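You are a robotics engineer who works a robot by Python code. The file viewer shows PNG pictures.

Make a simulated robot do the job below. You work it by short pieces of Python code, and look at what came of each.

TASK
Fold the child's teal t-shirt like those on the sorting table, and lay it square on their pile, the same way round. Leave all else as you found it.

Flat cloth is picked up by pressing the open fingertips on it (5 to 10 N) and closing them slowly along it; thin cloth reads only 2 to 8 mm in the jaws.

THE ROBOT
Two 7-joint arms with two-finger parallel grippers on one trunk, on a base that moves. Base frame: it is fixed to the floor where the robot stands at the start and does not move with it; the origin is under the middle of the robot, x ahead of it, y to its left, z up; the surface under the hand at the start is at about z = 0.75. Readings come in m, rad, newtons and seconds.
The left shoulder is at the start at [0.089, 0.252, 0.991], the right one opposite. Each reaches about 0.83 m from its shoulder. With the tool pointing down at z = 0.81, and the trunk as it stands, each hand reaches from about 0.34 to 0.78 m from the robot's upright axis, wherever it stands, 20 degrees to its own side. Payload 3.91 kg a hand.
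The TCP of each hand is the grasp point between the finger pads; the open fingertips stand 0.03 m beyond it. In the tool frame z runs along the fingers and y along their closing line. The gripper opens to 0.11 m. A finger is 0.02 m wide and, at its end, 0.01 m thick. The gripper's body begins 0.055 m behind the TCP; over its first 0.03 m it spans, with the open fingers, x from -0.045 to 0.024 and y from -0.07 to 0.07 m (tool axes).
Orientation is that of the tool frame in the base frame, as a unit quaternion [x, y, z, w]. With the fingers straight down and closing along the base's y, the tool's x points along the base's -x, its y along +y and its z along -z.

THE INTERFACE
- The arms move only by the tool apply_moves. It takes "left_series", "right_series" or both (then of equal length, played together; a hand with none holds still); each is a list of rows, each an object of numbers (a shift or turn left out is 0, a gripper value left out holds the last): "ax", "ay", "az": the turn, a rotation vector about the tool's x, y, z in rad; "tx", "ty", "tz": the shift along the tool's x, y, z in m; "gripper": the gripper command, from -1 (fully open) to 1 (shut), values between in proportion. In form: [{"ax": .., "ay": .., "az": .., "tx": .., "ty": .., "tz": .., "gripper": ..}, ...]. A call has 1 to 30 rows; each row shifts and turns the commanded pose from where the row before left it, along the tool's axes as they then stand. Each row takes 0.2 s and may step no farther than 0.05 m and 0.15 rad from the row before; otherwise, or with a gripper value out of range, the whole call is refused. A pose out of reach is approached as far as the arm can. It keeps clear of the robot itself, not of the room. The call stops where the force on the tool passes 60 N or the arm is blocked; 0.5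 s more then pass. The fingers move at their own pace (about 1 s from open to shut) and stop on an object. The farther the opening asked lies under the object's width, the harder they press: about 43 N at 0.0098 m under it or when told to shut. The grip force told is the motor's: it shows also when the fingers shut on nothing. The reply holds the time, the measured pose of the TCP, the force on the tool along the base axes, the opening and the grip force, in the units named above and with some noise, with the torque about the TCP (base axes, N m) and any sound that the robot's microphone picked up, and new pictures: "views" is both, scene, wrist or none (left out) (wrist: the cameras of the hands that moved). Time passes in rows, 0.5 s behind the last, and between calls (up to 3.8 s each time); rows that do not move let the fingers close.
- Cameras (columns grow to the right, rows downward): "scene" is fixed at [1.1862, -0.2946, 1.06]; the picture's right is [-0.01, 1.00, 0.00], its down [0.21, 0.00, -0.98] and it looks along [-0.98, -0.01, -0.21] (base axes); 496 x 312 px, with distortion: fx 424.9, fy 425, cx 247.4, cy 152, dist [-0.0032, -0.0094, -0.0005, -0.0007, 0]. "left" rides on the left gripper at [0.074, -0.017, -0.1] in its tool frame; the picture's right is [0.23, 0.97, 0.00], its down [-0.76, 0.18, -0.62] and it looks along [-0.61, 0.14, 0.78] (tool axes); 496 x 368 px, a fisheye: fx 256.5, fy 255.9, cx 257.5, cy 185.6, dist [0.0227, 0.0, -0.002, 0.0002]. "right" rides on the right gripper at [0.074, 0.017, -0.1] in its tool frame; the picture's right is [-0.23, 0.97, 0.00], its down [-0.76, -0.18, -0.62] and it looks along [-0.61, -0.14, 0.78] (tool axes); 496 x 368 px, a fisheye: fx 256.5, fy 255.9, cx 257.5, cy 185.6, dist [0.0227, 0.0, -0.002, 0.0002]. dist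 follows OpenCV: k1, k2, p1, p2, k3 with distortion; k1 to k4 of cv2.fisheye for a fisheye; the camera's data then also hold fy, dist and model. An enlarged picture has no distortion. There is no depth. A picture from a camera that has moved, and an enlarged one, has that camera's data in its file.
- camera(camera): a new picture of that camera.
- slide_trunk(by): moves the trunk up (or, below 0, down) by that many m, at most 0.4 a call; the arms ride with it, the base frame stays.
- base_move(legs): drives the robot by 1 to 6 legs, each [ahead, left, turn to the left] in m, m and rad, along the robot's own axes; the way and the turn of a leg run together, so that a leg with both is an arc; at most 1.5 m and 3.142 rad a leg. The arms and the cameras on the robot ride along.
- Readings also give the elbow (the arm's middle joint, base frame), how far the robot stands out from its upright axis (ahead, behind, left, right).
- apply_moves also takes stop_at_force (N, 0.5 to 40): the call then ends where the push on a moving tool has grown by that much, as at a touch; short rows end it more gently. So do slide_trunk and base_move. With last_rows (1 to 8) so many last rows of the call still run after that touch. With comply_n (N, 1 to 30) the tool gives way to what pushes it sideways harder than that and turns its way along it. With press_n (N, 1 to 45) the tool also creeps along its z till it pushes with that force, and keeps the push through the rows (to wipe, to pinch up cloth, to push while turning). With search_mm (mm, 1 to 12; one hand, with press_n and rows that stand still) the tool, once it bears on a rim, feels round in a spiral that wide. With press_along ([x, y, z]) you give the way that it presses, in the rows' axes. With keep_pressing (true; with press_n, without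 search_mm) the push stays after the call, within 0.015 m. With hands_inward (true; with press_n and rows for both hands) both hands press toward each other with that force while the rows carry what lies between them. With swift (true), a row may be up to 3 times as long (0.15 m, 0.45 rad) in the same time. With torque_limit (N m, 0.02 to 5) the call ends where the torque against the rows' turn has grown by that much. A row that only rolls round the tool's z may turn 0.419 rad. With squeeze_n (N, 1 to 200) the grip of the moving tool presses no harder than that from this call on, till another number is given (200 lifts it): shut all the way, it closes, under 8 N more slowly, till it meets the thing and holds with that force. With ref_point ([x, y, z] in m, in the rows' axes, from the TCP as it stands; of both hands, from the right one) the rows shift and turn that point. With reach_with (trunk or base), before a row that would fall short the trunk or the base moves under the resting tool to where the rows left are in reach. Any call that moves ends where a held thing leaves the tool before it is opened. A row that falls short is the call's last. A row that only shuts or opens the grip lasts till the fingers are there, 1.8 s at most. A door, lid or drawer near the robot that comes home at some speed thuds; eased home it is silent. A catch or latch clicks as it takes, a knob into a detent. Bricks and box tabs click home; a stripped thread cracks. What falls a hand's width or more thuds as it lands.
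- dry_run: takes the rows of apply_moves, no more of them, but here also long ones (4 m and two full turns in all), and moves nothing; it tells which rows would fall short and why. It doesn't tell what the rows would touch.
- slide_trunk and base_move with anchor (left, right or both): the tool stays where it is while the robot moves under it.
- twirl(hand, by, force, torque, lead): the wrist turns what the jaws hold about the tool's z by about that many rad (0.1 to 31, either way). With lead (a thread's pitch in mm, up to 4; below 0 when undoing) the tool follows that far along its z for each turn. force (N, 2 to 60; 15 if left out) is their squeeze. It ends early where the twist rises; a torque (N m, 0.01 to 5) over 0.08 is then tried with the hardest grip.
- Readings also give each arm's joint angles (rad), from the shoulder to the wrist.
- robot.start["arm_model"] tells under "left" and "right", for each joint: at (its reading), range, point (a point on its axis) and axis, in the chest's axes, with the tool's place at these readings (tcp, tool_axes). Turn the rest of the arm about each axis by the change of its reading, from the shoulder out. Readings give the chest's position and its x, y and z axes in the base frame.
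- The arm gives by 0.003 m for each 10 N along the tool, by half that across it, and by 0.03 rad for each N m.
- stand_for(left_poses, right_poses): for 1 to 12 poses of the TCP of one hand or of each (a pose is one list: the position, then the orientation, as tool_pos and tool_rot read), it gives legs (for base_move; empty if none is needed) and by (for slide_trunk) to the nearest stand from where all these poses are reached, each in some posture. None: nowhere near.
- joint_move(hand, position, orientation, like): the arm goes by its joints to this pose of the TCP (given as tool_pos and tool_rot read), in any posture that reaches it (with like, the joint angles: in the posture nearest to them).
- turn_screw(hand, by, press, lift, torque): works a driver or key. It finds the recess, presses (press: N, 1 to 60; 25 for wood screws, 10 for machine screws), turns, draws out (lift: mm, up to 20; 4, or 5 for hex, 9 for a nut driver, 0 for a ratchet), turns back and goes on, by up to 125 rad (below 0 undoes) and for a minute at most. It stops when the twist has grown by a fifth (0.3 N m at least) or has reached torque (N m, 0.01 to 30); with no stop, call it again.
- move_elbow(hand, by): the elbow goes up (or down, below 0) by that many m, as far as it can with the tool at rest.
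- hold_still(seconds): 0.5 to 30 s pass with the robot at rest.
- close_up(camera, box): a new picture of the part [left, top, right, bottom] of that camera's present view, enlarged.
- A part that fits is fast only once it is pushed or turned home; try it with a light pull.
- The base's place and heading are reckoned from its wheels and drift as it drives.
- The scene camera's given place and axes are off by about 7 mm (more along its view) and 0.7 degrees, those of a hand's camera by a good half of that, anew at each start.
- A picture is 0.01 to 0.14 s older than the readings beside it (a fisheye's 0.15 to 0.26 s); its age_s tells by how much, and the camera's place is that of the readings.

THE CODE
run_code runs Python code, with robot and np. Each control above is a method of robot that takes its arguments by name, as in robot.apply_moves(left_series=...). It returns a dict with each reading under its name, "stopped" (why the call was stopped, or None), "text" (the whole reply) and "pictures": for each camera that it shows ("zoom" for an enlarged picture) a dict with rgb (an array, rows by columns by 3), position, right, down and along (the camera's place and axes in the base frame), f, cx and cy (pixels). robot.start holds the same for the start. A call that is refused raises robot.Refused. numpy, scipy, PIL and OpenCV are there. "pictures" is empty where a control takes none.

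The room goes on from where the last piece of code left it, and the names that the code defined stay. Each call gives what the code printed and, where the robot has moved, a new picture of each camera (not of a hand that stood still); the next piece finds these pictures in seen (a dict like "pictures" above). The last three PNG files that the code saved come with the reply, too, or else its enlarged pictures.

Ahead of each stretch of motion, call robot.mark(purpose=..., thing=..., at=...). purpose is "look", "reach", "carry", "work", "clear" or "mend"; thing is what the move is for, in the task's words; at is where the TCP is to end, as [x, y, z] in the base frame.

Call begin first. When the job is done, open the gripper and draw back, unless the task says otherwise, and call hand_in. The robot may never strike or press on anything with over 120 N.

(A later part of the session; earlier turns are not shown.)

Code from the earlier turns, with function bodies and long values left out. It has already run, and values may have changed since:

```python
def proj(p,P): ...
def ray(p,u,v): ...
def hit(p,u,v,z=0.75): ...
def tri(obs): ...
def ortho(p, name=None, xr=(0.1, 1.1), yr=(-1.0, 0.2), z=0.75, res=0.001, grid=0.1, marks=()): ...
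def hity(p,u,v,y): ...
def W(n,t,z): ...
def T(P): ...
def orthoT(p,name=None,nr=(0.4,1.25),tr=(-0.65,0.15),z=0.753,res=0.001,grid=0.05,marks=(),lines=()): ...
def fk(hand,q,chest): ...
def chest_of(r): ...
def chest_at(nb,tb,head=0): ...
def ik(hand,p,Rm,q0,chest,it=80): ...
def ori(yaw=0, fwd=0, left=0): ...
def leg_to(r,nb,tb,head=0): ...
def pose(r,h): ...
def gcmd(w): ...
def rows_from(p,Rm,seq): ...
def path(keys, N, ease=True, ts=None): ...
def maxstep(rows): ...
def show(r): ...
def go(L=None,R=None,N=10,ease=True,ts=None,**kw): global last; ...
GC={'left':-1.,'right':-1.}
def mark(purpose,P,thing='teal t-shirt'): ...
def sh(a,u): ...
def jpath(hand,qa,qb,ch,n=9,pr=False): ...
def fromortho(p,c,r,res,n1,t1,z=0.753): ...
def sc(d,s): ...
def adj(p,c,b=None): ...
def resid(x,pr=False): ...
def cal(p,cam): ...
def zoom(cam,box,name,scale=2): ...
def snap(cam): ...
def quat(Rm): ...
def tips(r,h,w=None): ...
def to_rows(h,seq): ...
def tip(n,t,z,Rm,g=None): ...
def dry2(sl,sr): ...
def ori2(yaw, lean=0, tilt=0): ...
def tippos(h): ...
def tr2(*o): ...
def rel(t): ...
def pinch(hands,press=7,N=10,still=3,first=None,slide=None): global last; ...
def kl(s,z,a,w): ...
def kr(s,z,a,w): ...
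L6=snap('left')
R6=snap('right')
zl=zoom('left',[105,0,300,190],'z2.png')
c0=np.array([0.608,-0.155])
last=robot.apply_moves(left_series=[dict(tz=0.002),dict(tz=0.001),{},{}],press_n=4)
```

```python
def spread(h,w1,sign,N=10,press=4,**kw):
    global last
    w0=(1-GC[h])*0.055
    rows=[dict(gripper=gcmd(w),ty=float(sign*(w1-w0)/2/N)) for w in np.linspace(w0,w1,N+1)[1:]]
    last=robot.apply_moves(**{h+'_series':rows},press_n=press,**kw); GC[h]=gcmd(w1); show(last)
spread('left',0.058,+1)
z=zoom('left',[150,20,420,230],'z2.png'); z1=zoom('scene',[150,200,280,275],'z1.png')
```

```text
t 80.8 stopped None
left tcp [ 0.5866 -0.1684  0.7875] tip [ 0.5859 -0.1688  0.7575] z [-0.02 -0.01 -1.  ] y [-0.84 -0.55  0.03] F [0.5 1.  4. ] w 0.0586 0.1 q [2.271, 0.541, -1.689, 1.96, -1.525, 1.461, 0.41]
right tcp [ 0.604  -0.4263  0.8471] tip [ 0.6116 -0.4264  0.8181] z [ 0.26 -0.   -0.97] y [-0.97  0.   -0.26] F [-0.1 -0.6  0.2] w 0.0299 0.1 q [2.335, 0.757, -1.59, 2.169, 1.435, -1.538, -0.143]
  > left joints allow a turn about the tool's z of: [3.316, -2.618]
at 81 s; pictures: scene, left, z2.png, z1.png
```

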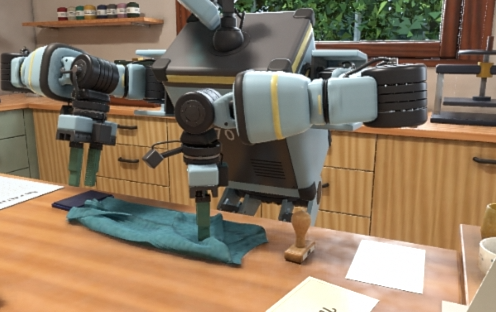

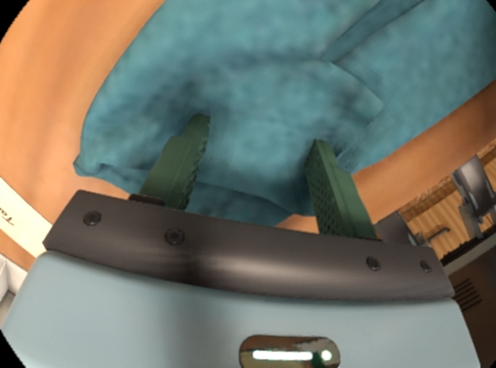

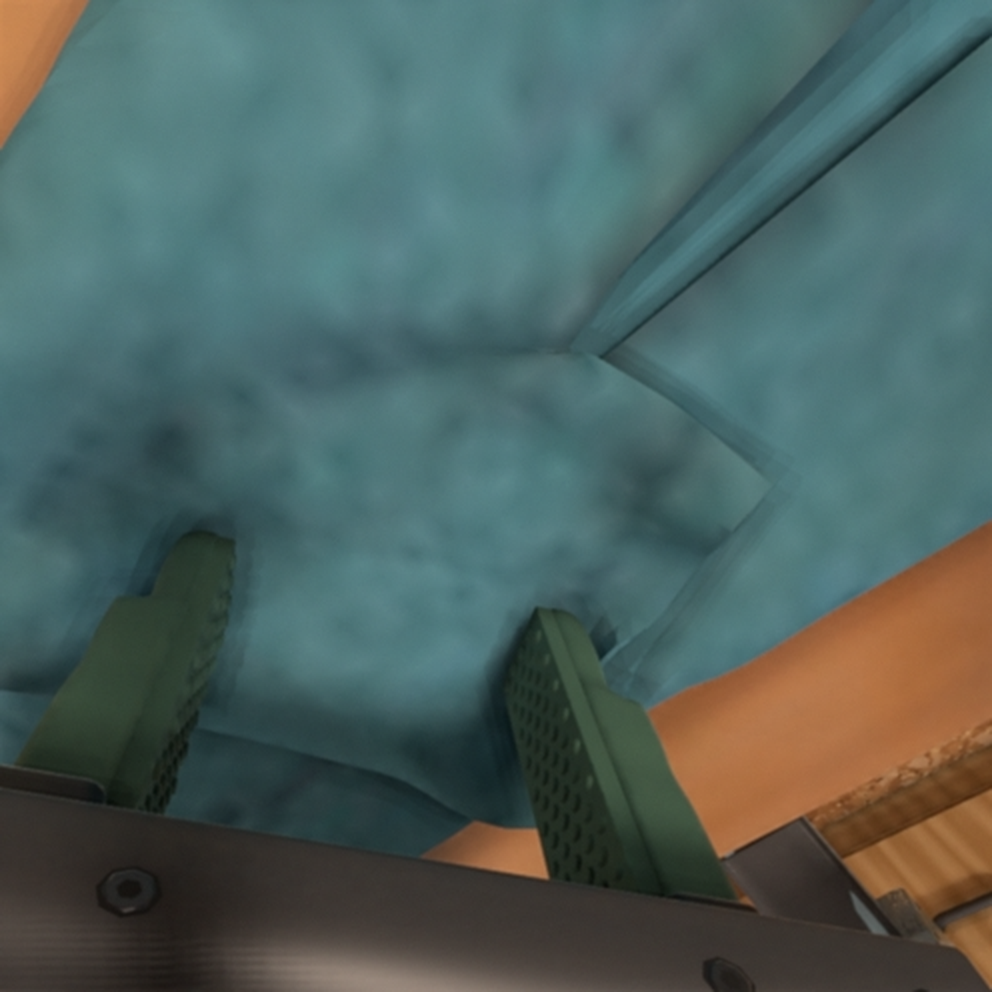

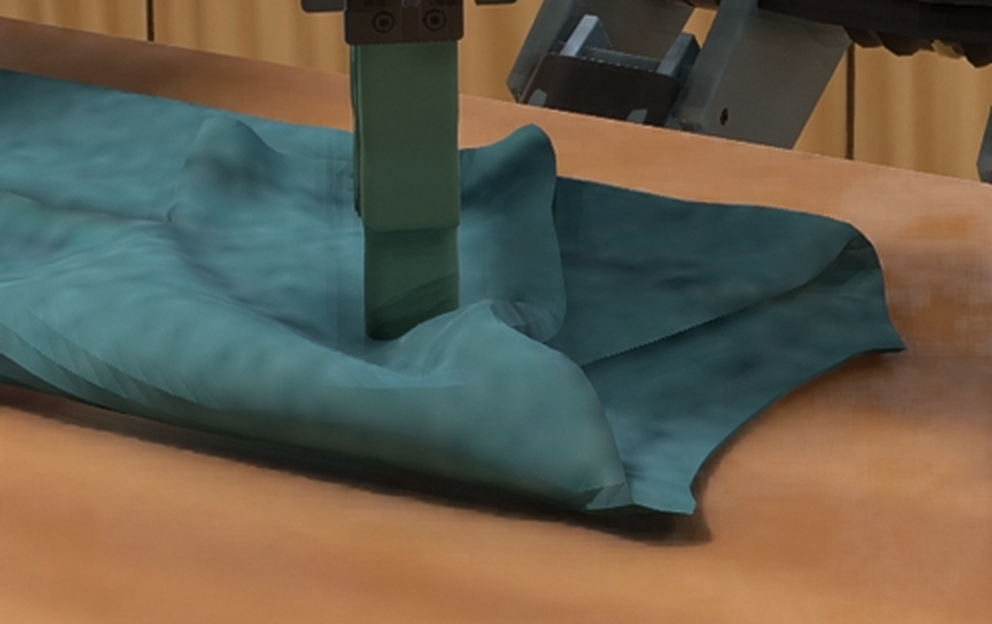

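```python
tl=tippos('left')
cR=np.array([0.5985,-0.426])
mark('mend',W(*cR,0.786))
go(L=[tip(tl[0],tl[1],0.80,ori2(123,0,-2)),tip(tl[0]-0.01,tl[1]-0.02,0.87,ori2(135,0,0),gcmd(0.04))],R=[tip(cR[0]+0.002,cR[1],0.795,ori2(90,0,4),gcmd(0.065)),tip(*cR,0.759,ori2(90,0,1),gcmd(0.065))],N=8,ts=[0,0.5,1])
last=robot.apply_moves(right_series=[dict(tz=0.002),dict(tz=0.001),{},{}],press_n=5); show(last); print(T(last['right_wrist_torque']))
z=zoom('right',[160,70,380,220],'z1.png'); orthoT(snap('left'),'a.png',nr=(0.46,0.75),tr=(-0.5,0.0),z=0.758,res=0.0005)
```

```text
t 82.9 stopped None
left tcp [ 0.5764 -0.1877  0.9008] tip [ 0.5762 -0.1879  0.8708] z [-0.01 -0.01 -1.  ] y [-0.71 -0.71  0.01] F [-0.6 -0.2 -0.6] w 0.04 0.2 q [2.461, 0.48, -1.566, 1.925, -1.307, 1.604, 0.654]
right tcp [ 0.5972 -0.4257  0.7888] tip [ 0.5978 -0.4257  0.7588] z [ 0.02 -0.   -1.  ] y [-1.   -0.   -0.02] F [0.1 0.  1.2] w 0.0647 0.1 q [2.211, 0.724, -1.625, 2.039, 1.534, -1.52, -0.244]
  > left joints allow a turn about the tool's z of: [3.665, -2.443]
  > right joints allow a turn about the tool's z of: [3.142, -2.618]
t 83.9 stopped None
left tcp [ 0.5764 -0.1877  0.9005] tip [ 0.5763 -0.1879  0.8705] z [-0.   -0.01 -1.  ] y [-0.71 -0.71  0.01] F [-0.3 -0.9  0.1] w 0.04 0.0 q [2.459, 0.48, -1.566, 1.925, -1.307, 1.604, 0.653]
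right tcp [ 0.5956 -0.4271  0.7867] tip [ 0.5961 -0.4271  0.7567] z [ 0.02  0.   -1.  ] y [-1.    0.   -0.02] F [ 0.7 -0.9  4.1] w 0.0647 0.0 q [2.204, 0.724, -1.628, 2.035, 1.531, -1.517, -0.248]
  > right joints allow a turn about the tool's z of: [3.142, -2.618]
[-0.00558374  0.06299859  0.03      ]
at 84 s; pictures: scene, right, left, z1.png, a.png
```

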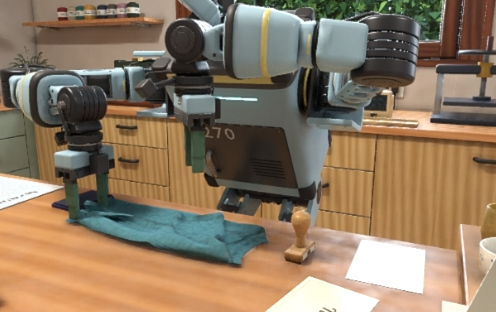

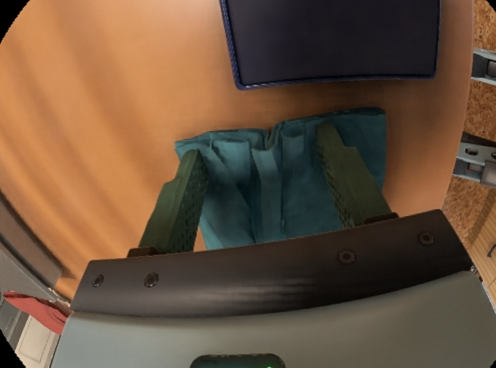

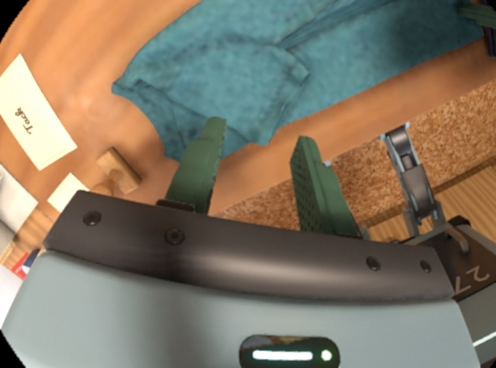

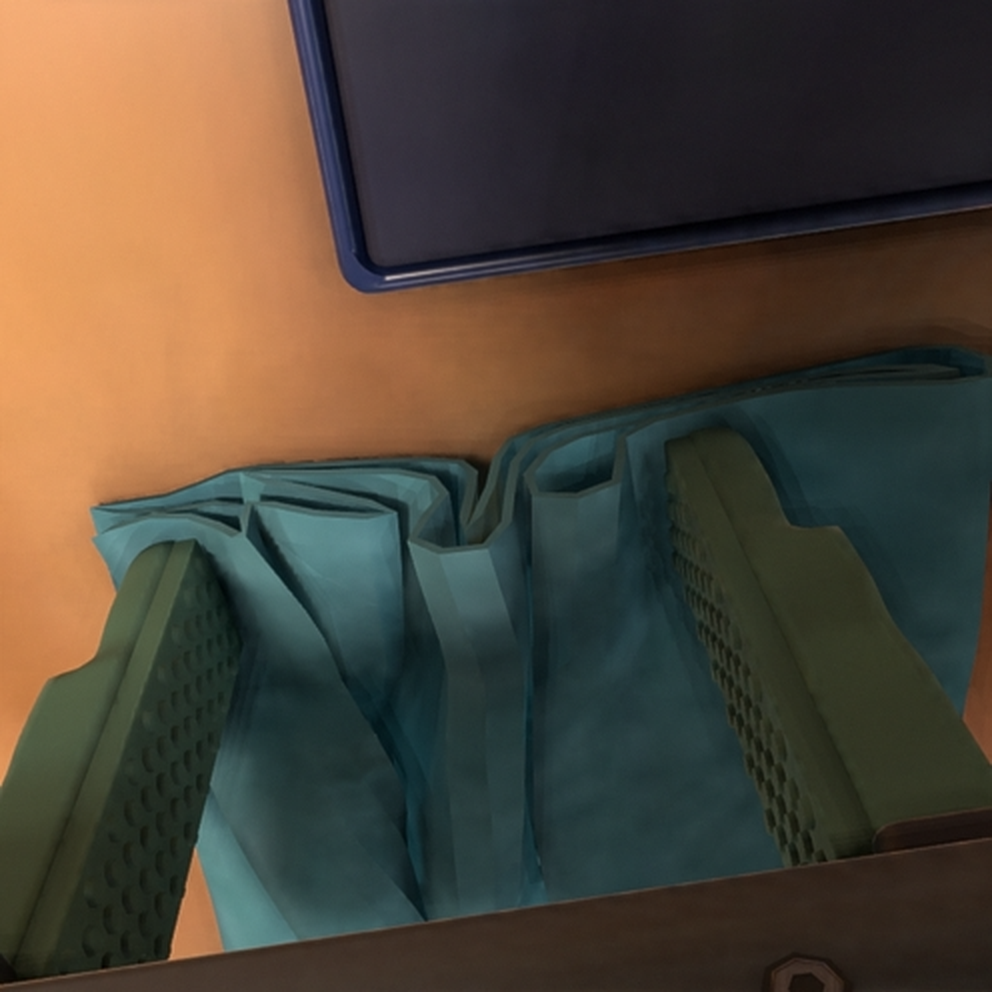

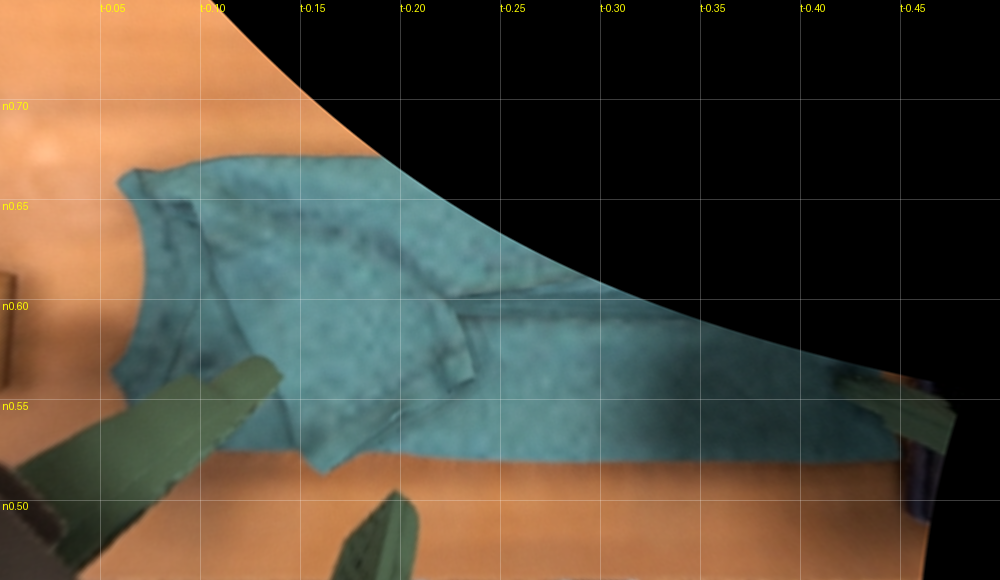

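```python
def spread(h,w1,sign,N=10,press=4,dtilt=0,**kw):
    global last
    w0=(1-GC[h])*0.055
    rows=[dict(gripper=gcmd(w),ty=float(sign*(w1-w0)/2/N),ax=float(np.radians(dtilt)/N)) for w in np.linspace(w0,w1,N+1)[1:]]
    last=robot.apply_moves(**{h+'_series':rows},press_n=press,**kw); GC[h]=gcmd(w1); show(last); print('torque',T(last[h+'_wrist_torque']).round(3))
spread('right',0.11,-1,N=9,press=5,dtilt=-0.8)
z=zoom('right',[110,70,420,230],'z1.png'); z2=zoom('right',[120,110,250,200],'z2.png'); orthoT(snap('right'),'b.png',nr=(0.46,0.78),tr=(-0.5,-0.25),z=0.755,res=0.0003)
```

```text
t 86.2 stopped None
left tcp [ 0.5761 -0.1877  0.9007] tip [ 0.5761 -0.1879  0.8707] z [-0.   -0.01 -1.  ] y [-0.71 -0.71  0.01] F [-0.   0.1 -0.4] w 0.04 0.0 q [2.459, 0.48, -1.566, 1.925, -1.307, 1.604, 0.653]
right tcp [ 0.6179 -0.4262  0.7853] tip [ 0.6178 -0.4262  0.7553] z [-0. -0. -1.] y [-1.   -0.01  0.  ] F [-1.4 -0.6  4.9] w 0.1097 0.1 q [2.197, 0.695, -1.62, 1.934, 1.552, -1.525, -0.325]
  > right joints allow a turn about the tool's z of: [3.316, -2.618]
torque [ 0.008  0.058 -0.02 ]
at 86 s; pictures: scene, right, z1.png, z2.png, b.png
```

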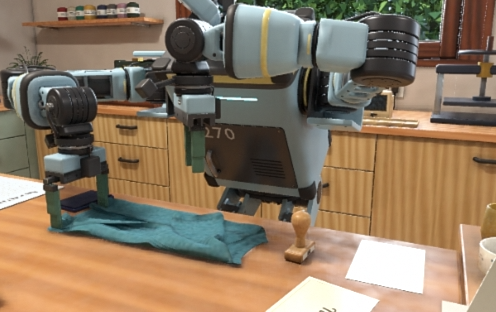

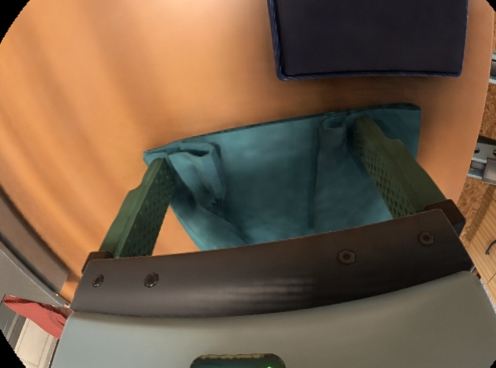

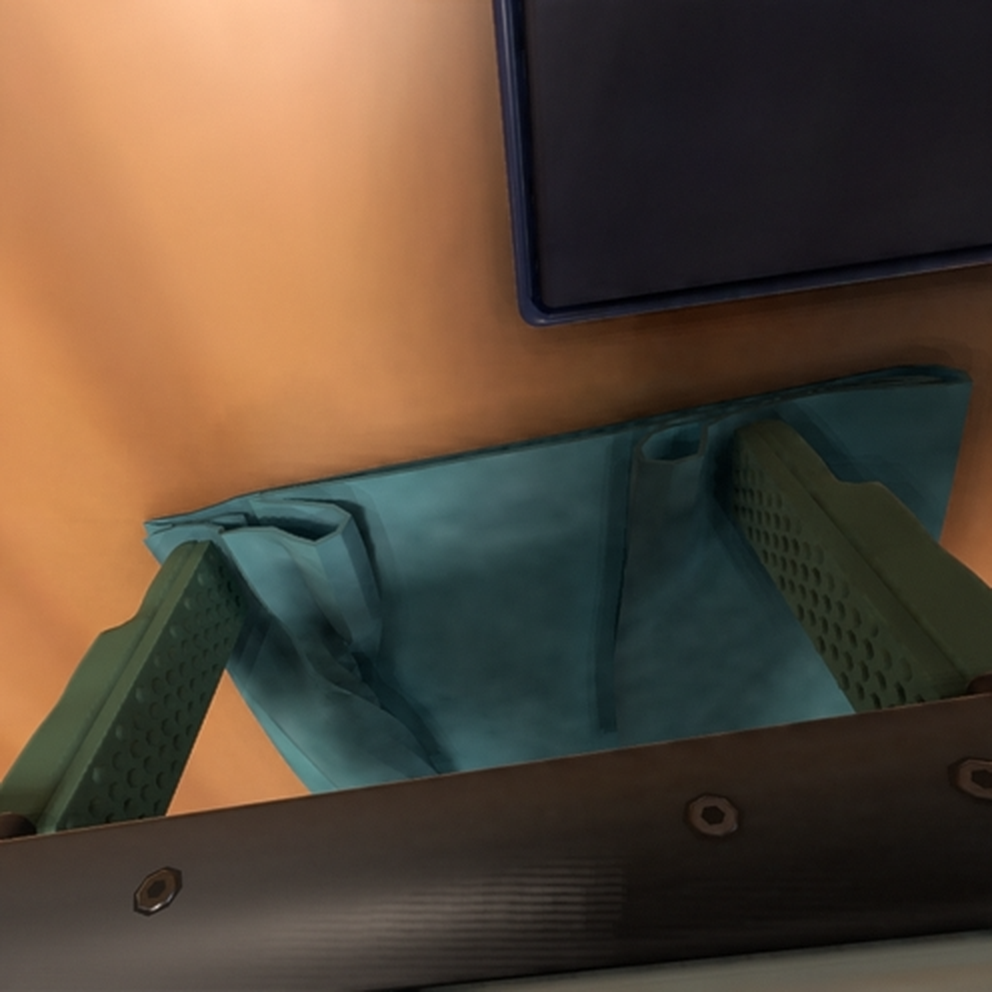

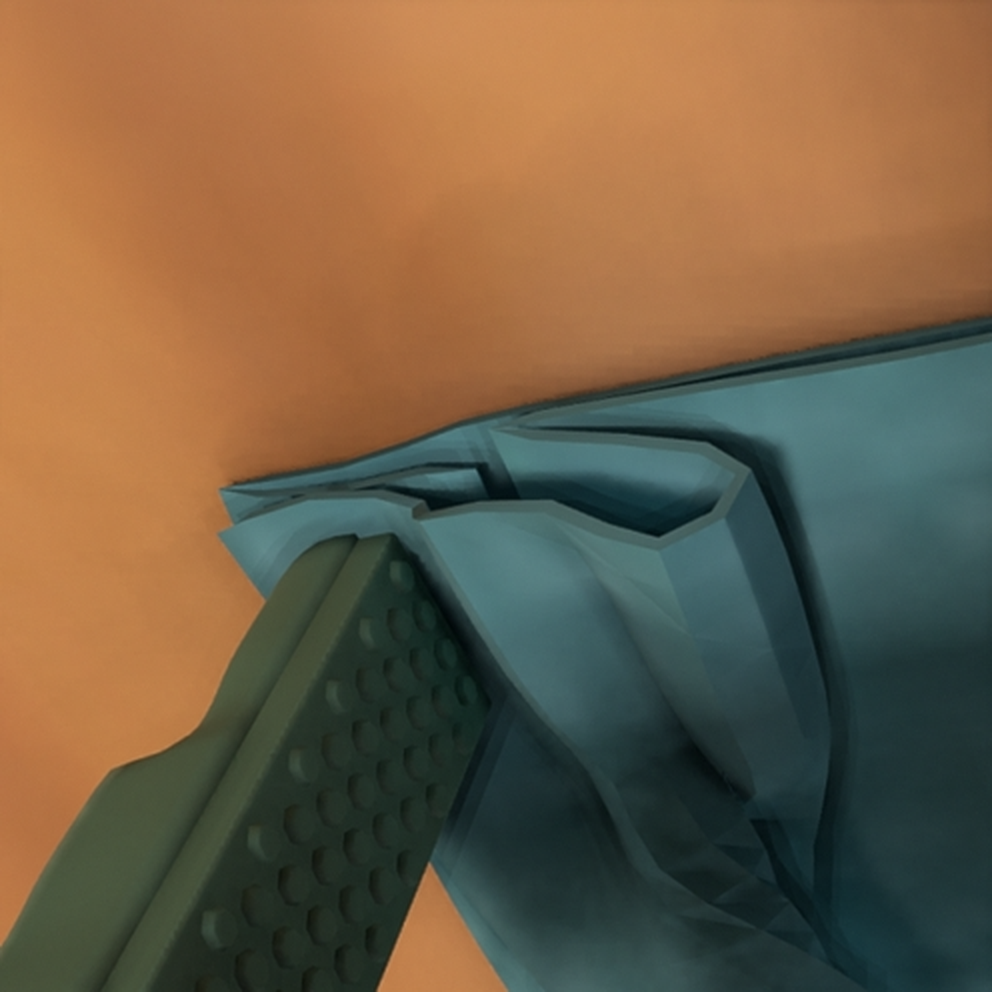

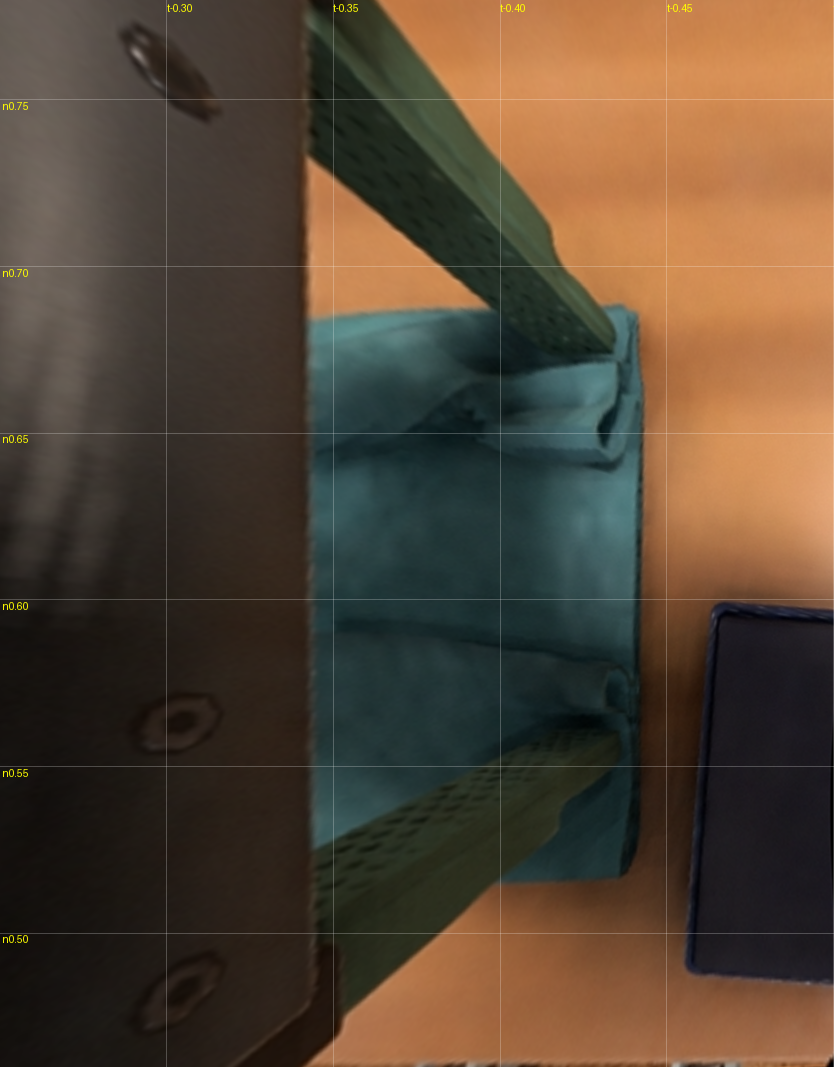

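```python
t0=-0.426
go(R=[tip(0.619,t0,0.772,ori2(90,0,1),gcmd(0.11)),tip(0.648,t0,0.772,ori2(90,0,3),gcmd(0.052)),tip(0.648,t0,0.757,ori2(90,0,3.5),gcmd(0.052))],N=8,ts=[0,2,6,8],ease=False)
last=robot.apply_moves(right_series=[dict(tz=0.002),dict(tz=0.001),{}],press_n=6); show(last); print(T(last['right_wrist_torque']))
z=zoom('right',[170,90,360,210],'z2.png')
spread('right',0.11,-1,N=12,press=6,dtilt=-3.2)
z=zoom('right',[110,70,420,230],'z1.png'); orthoT(snap('right'),'b.png',nr=(0.5,0.8),tr=(-0.5,-0.25),z=0.754,res=0.0003)
```

```text
t 88.2 stopped None
left tcp [ 0.5765 -0.1878  0.9006] tip [ 0.5764 -0.188   0.8706] z [-0.   -0.01 -1.  ] y [-0.71 -0.71  0.01] F [ 0.7  0.7 -0.2] w 0.04 0.0 q [2.459, 0.48, -1.566, 1.925, -1.307, 1.604, 0.653]
right tcp [ 0.6469 -0.4264  0.7848] tip [ 0.6488 -0.4265  0.7549] z [ 0.06 -0.   -1.  ] y [-1.    0.   -0.06] F [-0.4 -0.6  1.1] w 0.0522 0.0 q [2.19, 0.674, -1.607, 1.869, 1.489, -1.511, -0.354]
  > right joints allow a turn about the tool's z of: [3.316, -2.618]
t 89.2 stopped None
left tcp [ 0.5762 -0.1877  0.9005] tip [ 0.5761 -0.1879  0.8705] z [-0.   -0.01 -1.  ] y [-0.71 -0.71  0.01] F [1.3 0.  0.1] w 0.04 0.0 q [2.459, 0.48, -1.566, 1.925, -1.309, 1.604, 0.653]
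right tcp [ 0.6474 -0.4277  0.7837] tip [ 0.6492 -0.4277  0.7538] z [ 0.06  0.   -1.  ] y [-1.    0.   -0.06] F [ 0.  -0.8  7.6] w 0.0522 0.1 q [2.185, 0.675, -1.606, 1.868, 1.487, -1.51, -0.358]
  > right joints allow a turn about the tool's z of: [3.316, -2.618]
[-0.0562255   0.20454509  0.04      ]
t 92.1 stopped None
left tcp [ 0.5762 -0.1877  0.9007] tip [ 0.5762 -0.1878  0.8707] z [-0. -0. -1.] y [-0.71 -0.71  0.  ] F [0.6 0.3 1. ] w 0.04 0.1 q [2.459, 0.48, -1.566, 1.925, -1.307, 1.604, 0.653]
right tcp [ 0.6758 -0.4278  0.7825] tip [ 0.6759 -0.4276  0.7525] z [ 0.  0. -1.] y [-1.    0.01 -0.  ] F [-1.2 -0.3  4. ] w 0.1098 0.1 q [2.175, 0.62, -1.592, 1.698, 1.541, -1.532, -0.468]
  > right joints allow a turn about the tool's z of: [3.491, -2.443]
torque [-0.01   0.323  0.   ]
at 92 s; pictures: scene, right, z2.png, z1.png, b.png
```

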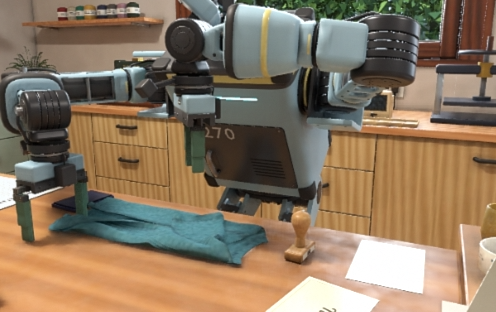

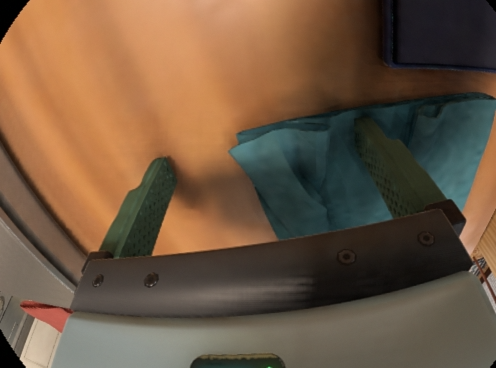

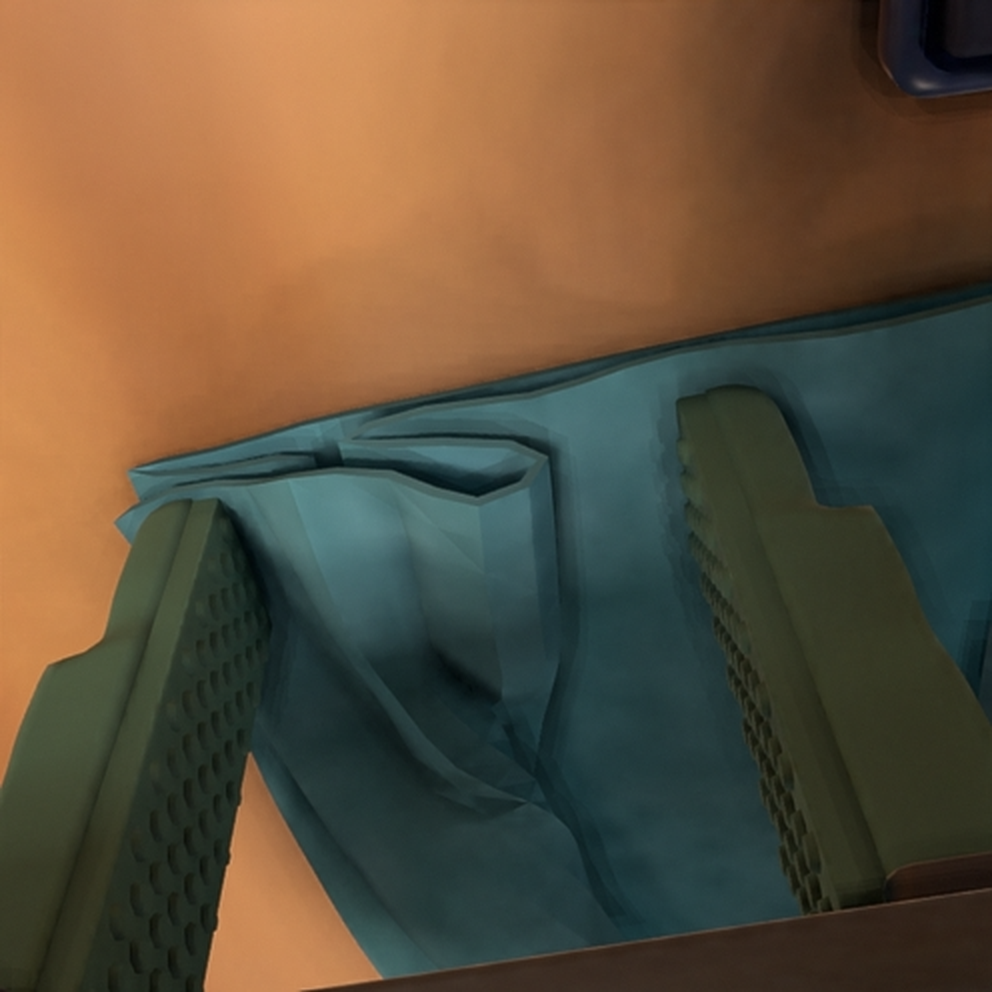

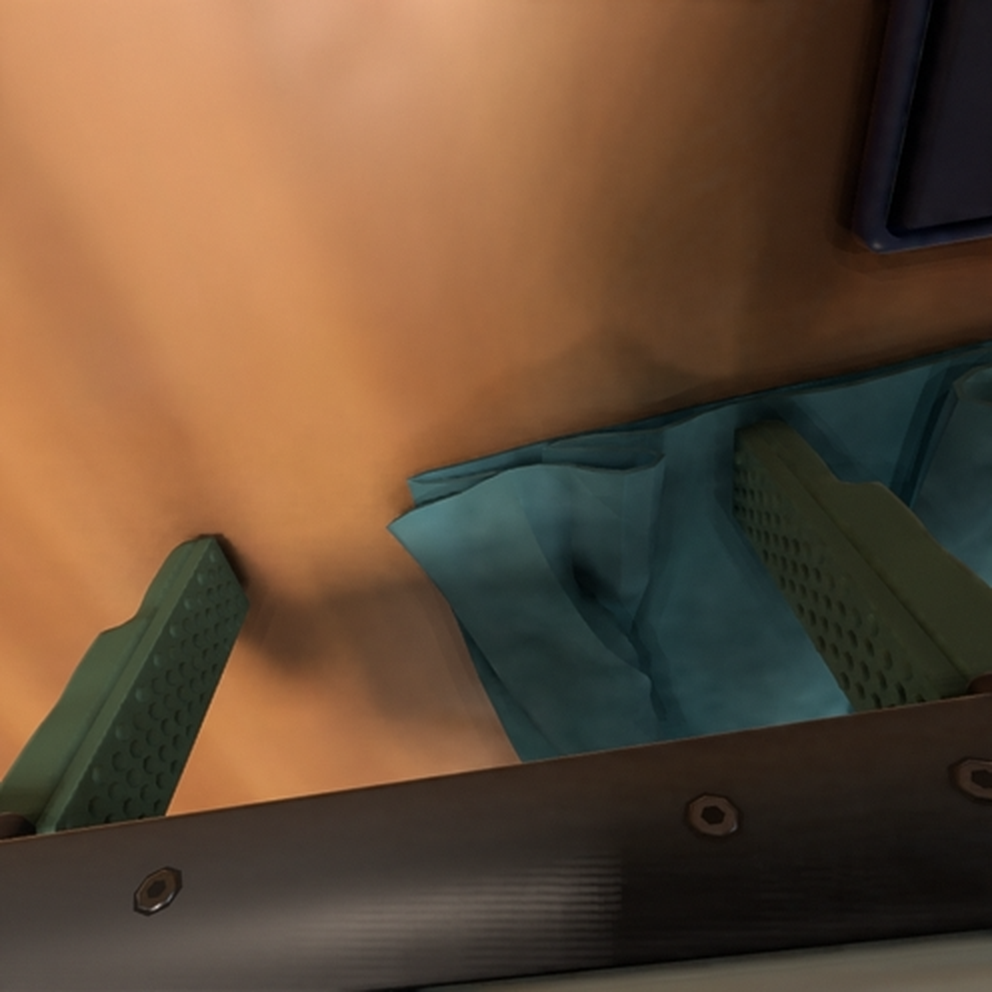

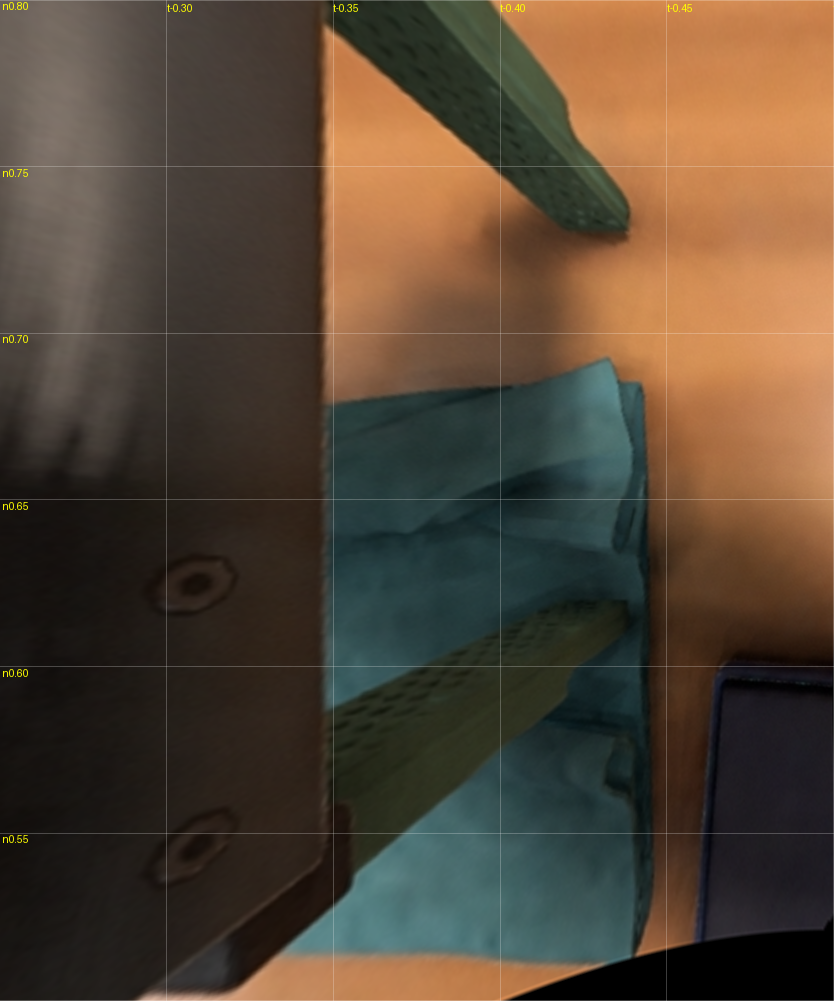

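```python
go(R=[tip(0.676,t0,0.772,ori2(90,0,0),gcmd(0.11)),tip(0.644,t0,0.772,ori2(90,0,1.5),gcmd(0.05)),tip(0.644,t0,0.757,ori2(90,0,1.5),gcmd(0.05))],N=8,ts=[0,2,6,8],ease=False)
last=robot.apply_moves(right_series=[dict(tz=0.002),dict(tz=0.001),{},{}],press_n=7); show(last); print(T(last['right_wrist_torque']))
z=zoom('right',[170,90,360,210],'z2.png')
```

```text
t 94.0 stopped None
left tcp [ 0.5764 -0.1877  0.9006] tip [ 0.5762 -0.1879  0.8706] z [-0.01 -0.01 -1.  ] y [-0.71 -0.71  0.01] F [ 0.6 -0.2 -1.2] w 0.04 0.1 q [2.459, 0.48, -1.566, 1.925, -1.307, 1.604, 0.653]
right tcp [ 0.644  -0.4248  0.7841] tip [ 0.645  -0.4249  0.7541] z [ 0.03 -0.   -1.  ] y [-1.   -0.   -0.03] F [-0.1 -0.1  0.2] w 0.05 0.0 q [2.166, 0.668, -1.578, 1.859, 1.503, -1.541, -0.372]
  > right joints allow a turn about the tool's z of: [3.316, -2.618]
t 95.0 stopped None
left tcp [ 0.5761 -0.1877  0.9006] tip [ 0.5761 -0.1878  0.8706] z [-0. -0. -1.] y [-0.71 -0.71  0.  ] F [-0.6 -0.3 -0.2] w 0.04 0.0 q [2.459, 0.48, -1.566, 1.925, -1.307, 1.604, 0.653]
right tcp [ 0.6434 -0.4263  0.7835] tip [ 0.6444 -0.4263  0.7535] z [ 0.03 -0.   -1.  ] y [-1.   -0.   -0.03] F [-0.9  0.3  7.5] w 0.0505 0.1 q [2.162, 0.668, -1.578, 1.859, 1.501, -1.539, -0.374]
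  > right joints allow a turn about the tool's z of: [3.316, -2.618]
[-0.00159625  0.05382799  0.01      ]
at 95 s; pictures: scene, right, z2.png
```

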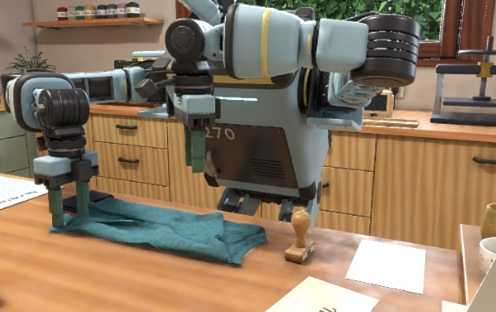

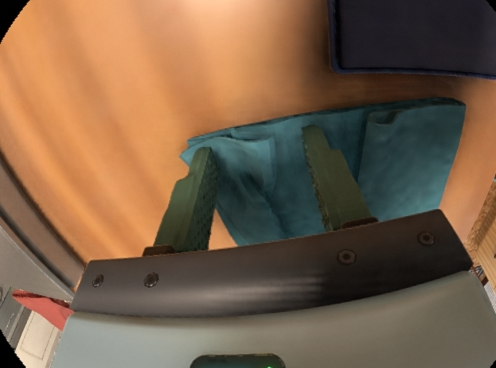

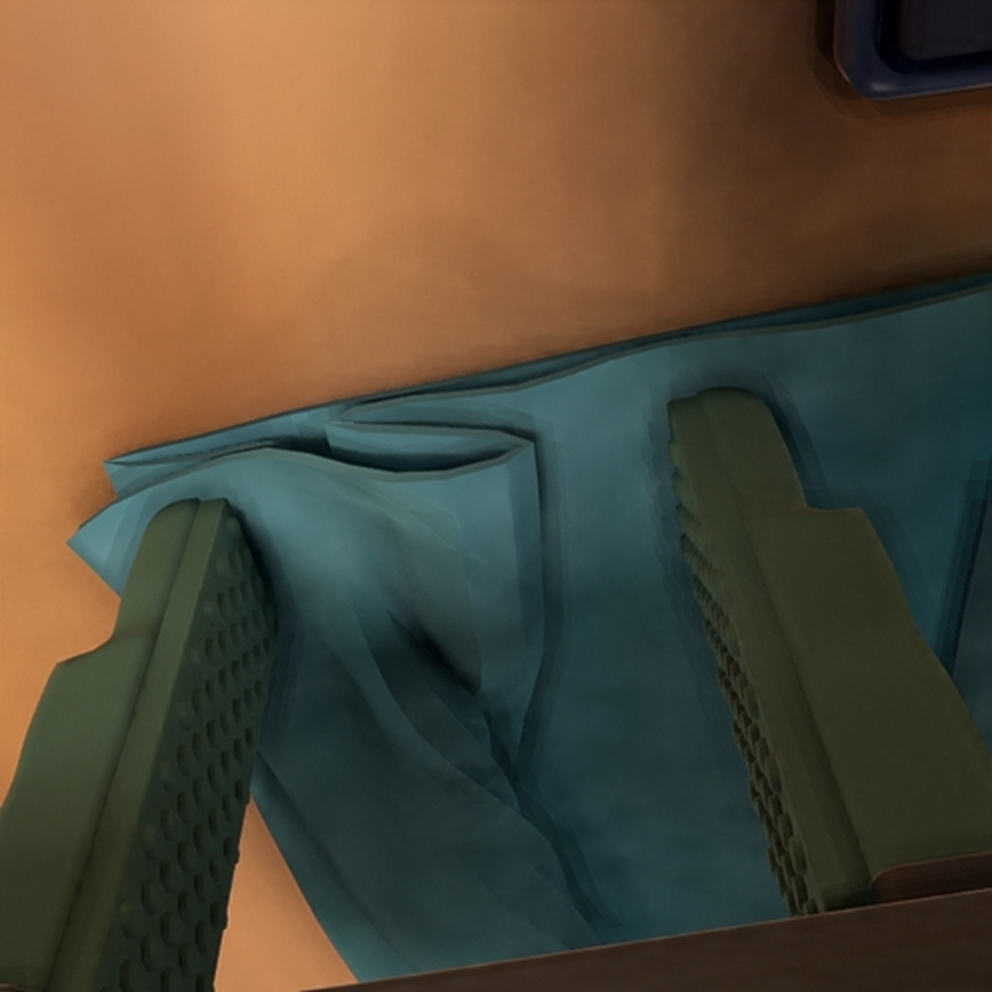

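```python
spread('right',0.072,-1,N=6,press=7,dtilt=-0.7)
z=zoom('right',[150,90,360,220],'z2.png')
```

```text
t 96.6 stopped None
left tcp [ 0.576  -0.1877  0.9008] tip [ 0.576  -0.1879  0.8708] z [-0.   -0.01 -1.  ] y [-0.71 -0.71  0.  ] F [-1.1 -0.5 -0.1] w 0.04 0.1 q [2.459, 0.48, -1.566, 1.925, -1.307, 1.604, 0.653]
right tcp [ 0.6543 -0.4254  0.7827] tip [ 0.6548 -0.4255  0.7527] z [ 0.02 -0.   -1.  ] y [-1.   -0.01 -0.02] F [-1.7 -0.7  7.4] w 0.0724 0.3 q [2.159, 0.649, -1.574, 1.801, 1.513, -1.548, -0.414]
  > right joints allow a turn about the tool's z of: [3.316, -2.443]
torque [0.017 0.236 0.03 ]
at 97 s; pictures: scene, right, z2.png
```

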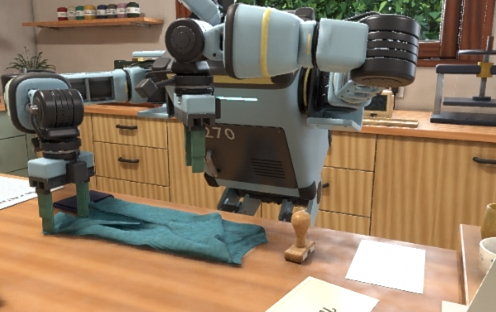

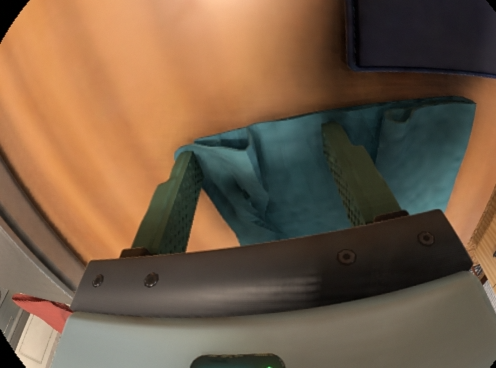

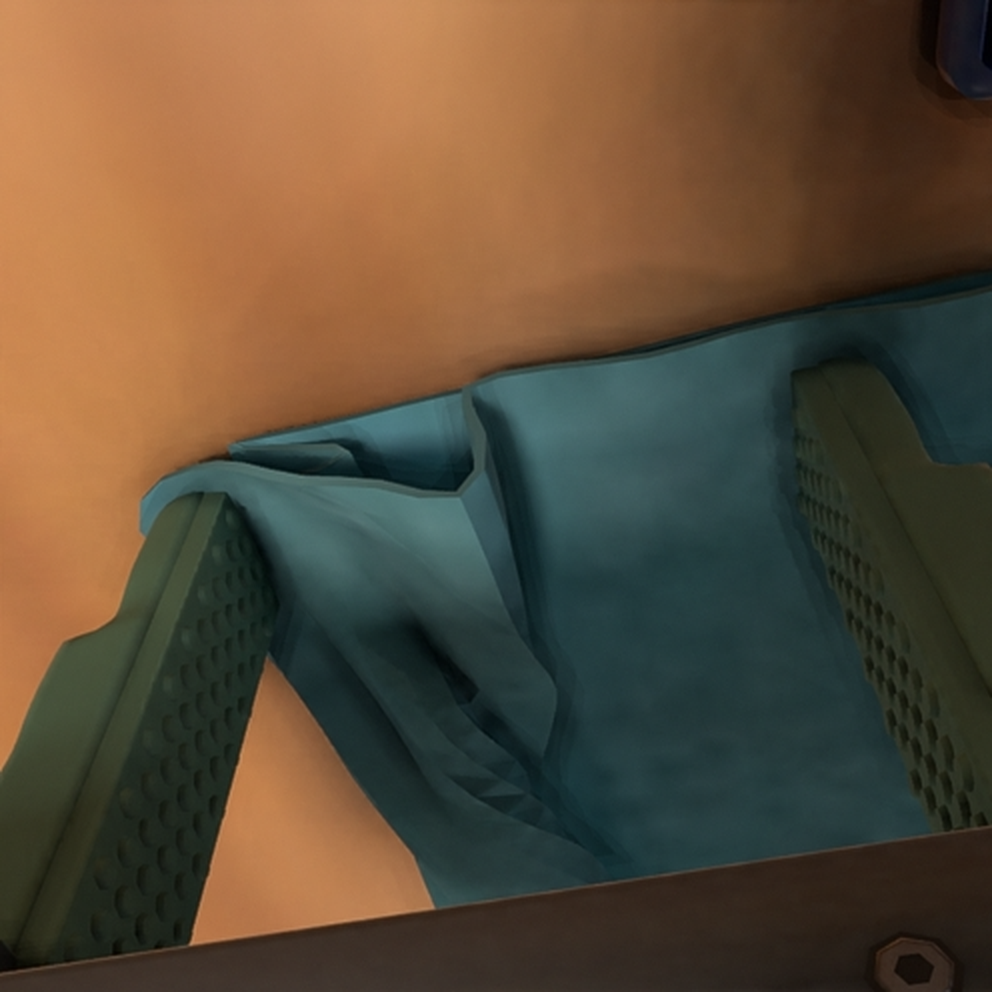

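```python
last=robot.apply_moves(right_series=[dict(ax=float(np.radians(-0.9)),ty=-0.0005)],press_n=7); print(T(last['right_wrist_torque']),T(last['right_force']))
spread('right',0.095,-1,N=6,press=7,dtilt=0)
z=zoom('right',[120,90,360,230],'z2.png')
```

```text
[0.0183412  0.00797498 0.03      ] [-1.20814062  0.01990606  6.1       ]
t 98.8 stopped None
left tcp [ 0.576  -0.1877  0.9008] tip [ 0.576  -0.1879  0.8708] z [-0.   -0.01 -1.  ] y [-0.71 -0.71  0.  ] F [ 0.4 -0.2 -0.3] w 0.04 0.2 q [2.459, 0.48, -1.566, 1.925, -1.307, 1.604, 0.653]
right tcp [ 0.6656 -0.4267  0.7819] tip [ 0.6657 -0.4267  0.7519] z [ 0. -0. -1.] y [-1.   -0.01 -0.  ] F [-2.   0.   6.5] w 0.0947 0.1 q [2.155, 0.627, -1.569, 1.738, 1.529, -1.555, -0.454]
  > right joints allow a turn about the tool's z of: [3.491, -2.443]
torque [-0.002  0.054 -0.03 ]
at 99 s; pictures: scene, right, z2.png
```

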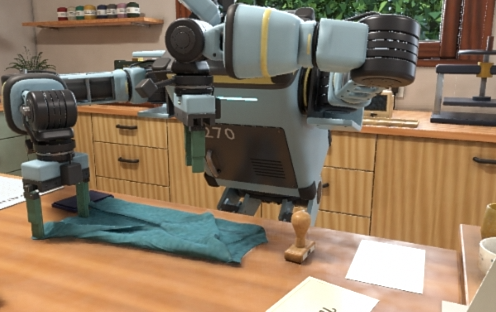

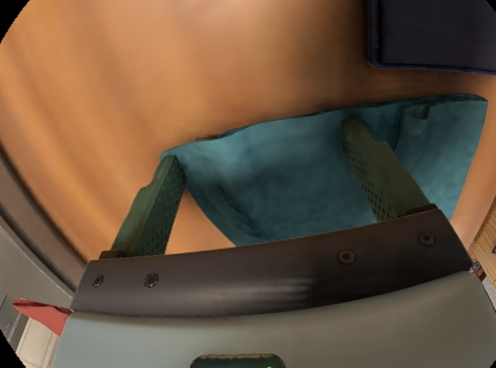

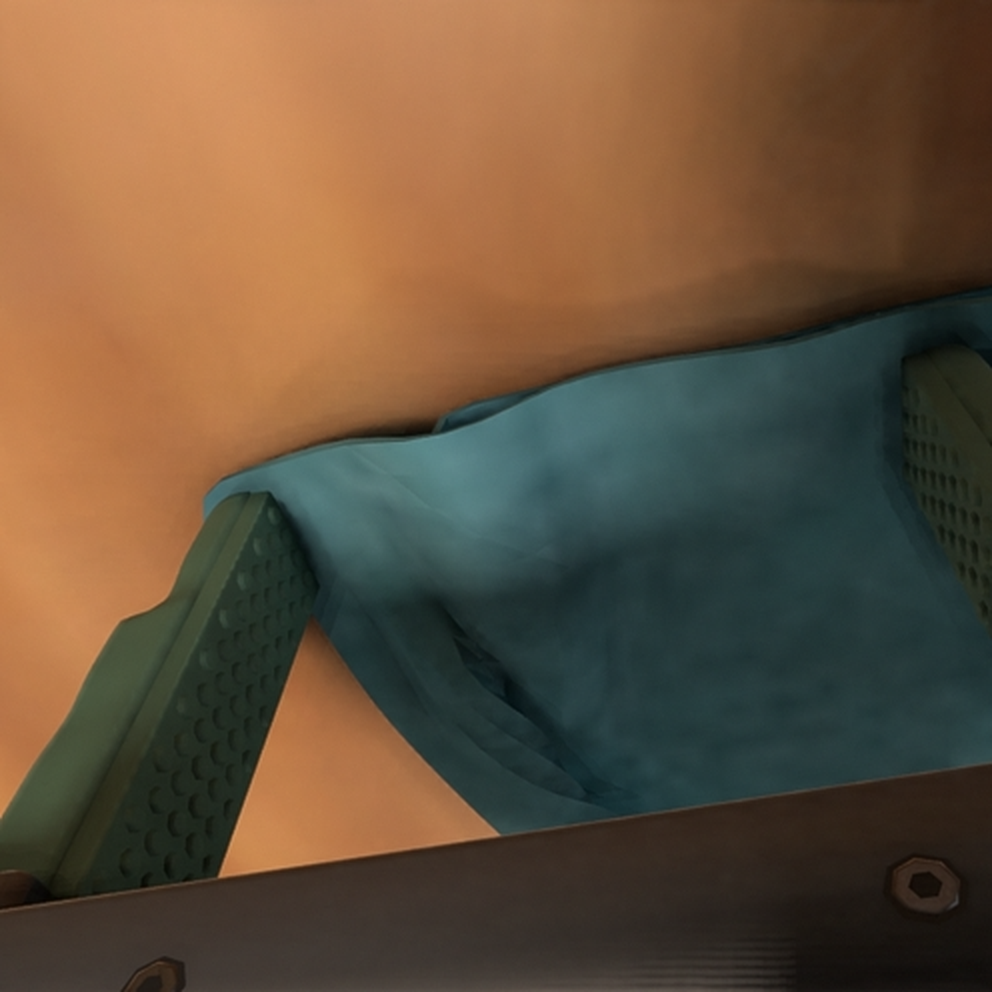

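```python
spread('right',0.11,-1,N=4,press=7,dtilt=0)
z=zoom('right',[110,90,360,240],'z2.png'); z1=zoom('scene',[10,180,200,280],'z1.png'); orthoT(snap('right'),'b.png',nr=(0.5,0.8),tr=(-0.5,-0.25),z=0.754,res=0.0003)
```

```text
t 100.2 stopped None
left tcp [ 0.5759 -0.1877  0.9008] tip [ 0.5759 -0.1879  0.8708] z [-0.   -0.01 -1.  ] y [-0.71 -0.71  0.  ] F [ 0.8  0.2 -0.9] w 0.04 0.1 q [2.459, 0.48, -1.566, 1.925, -1.307, 1.604, 0.653]
right tcp [ 0.6744 -0.4249  0.7824] tip [ 0.6743 -0.425   0.7524] z [-0. -0. -1.] y [-1.   -0.01  0.  ] F [-2.8 -0.6  6.1] w 0.1097 0.1 q [2.154, 0.613, -1.566, 1.702, 1.529, -1.555, -0.48]
  > right joints allow a turn about the tool's z of: [3.491, -2.443]
torque [-0.035  0.006 -0.01 ]
at 100 s; pictures: scene, right, z2.png, z1.png, b.png
```

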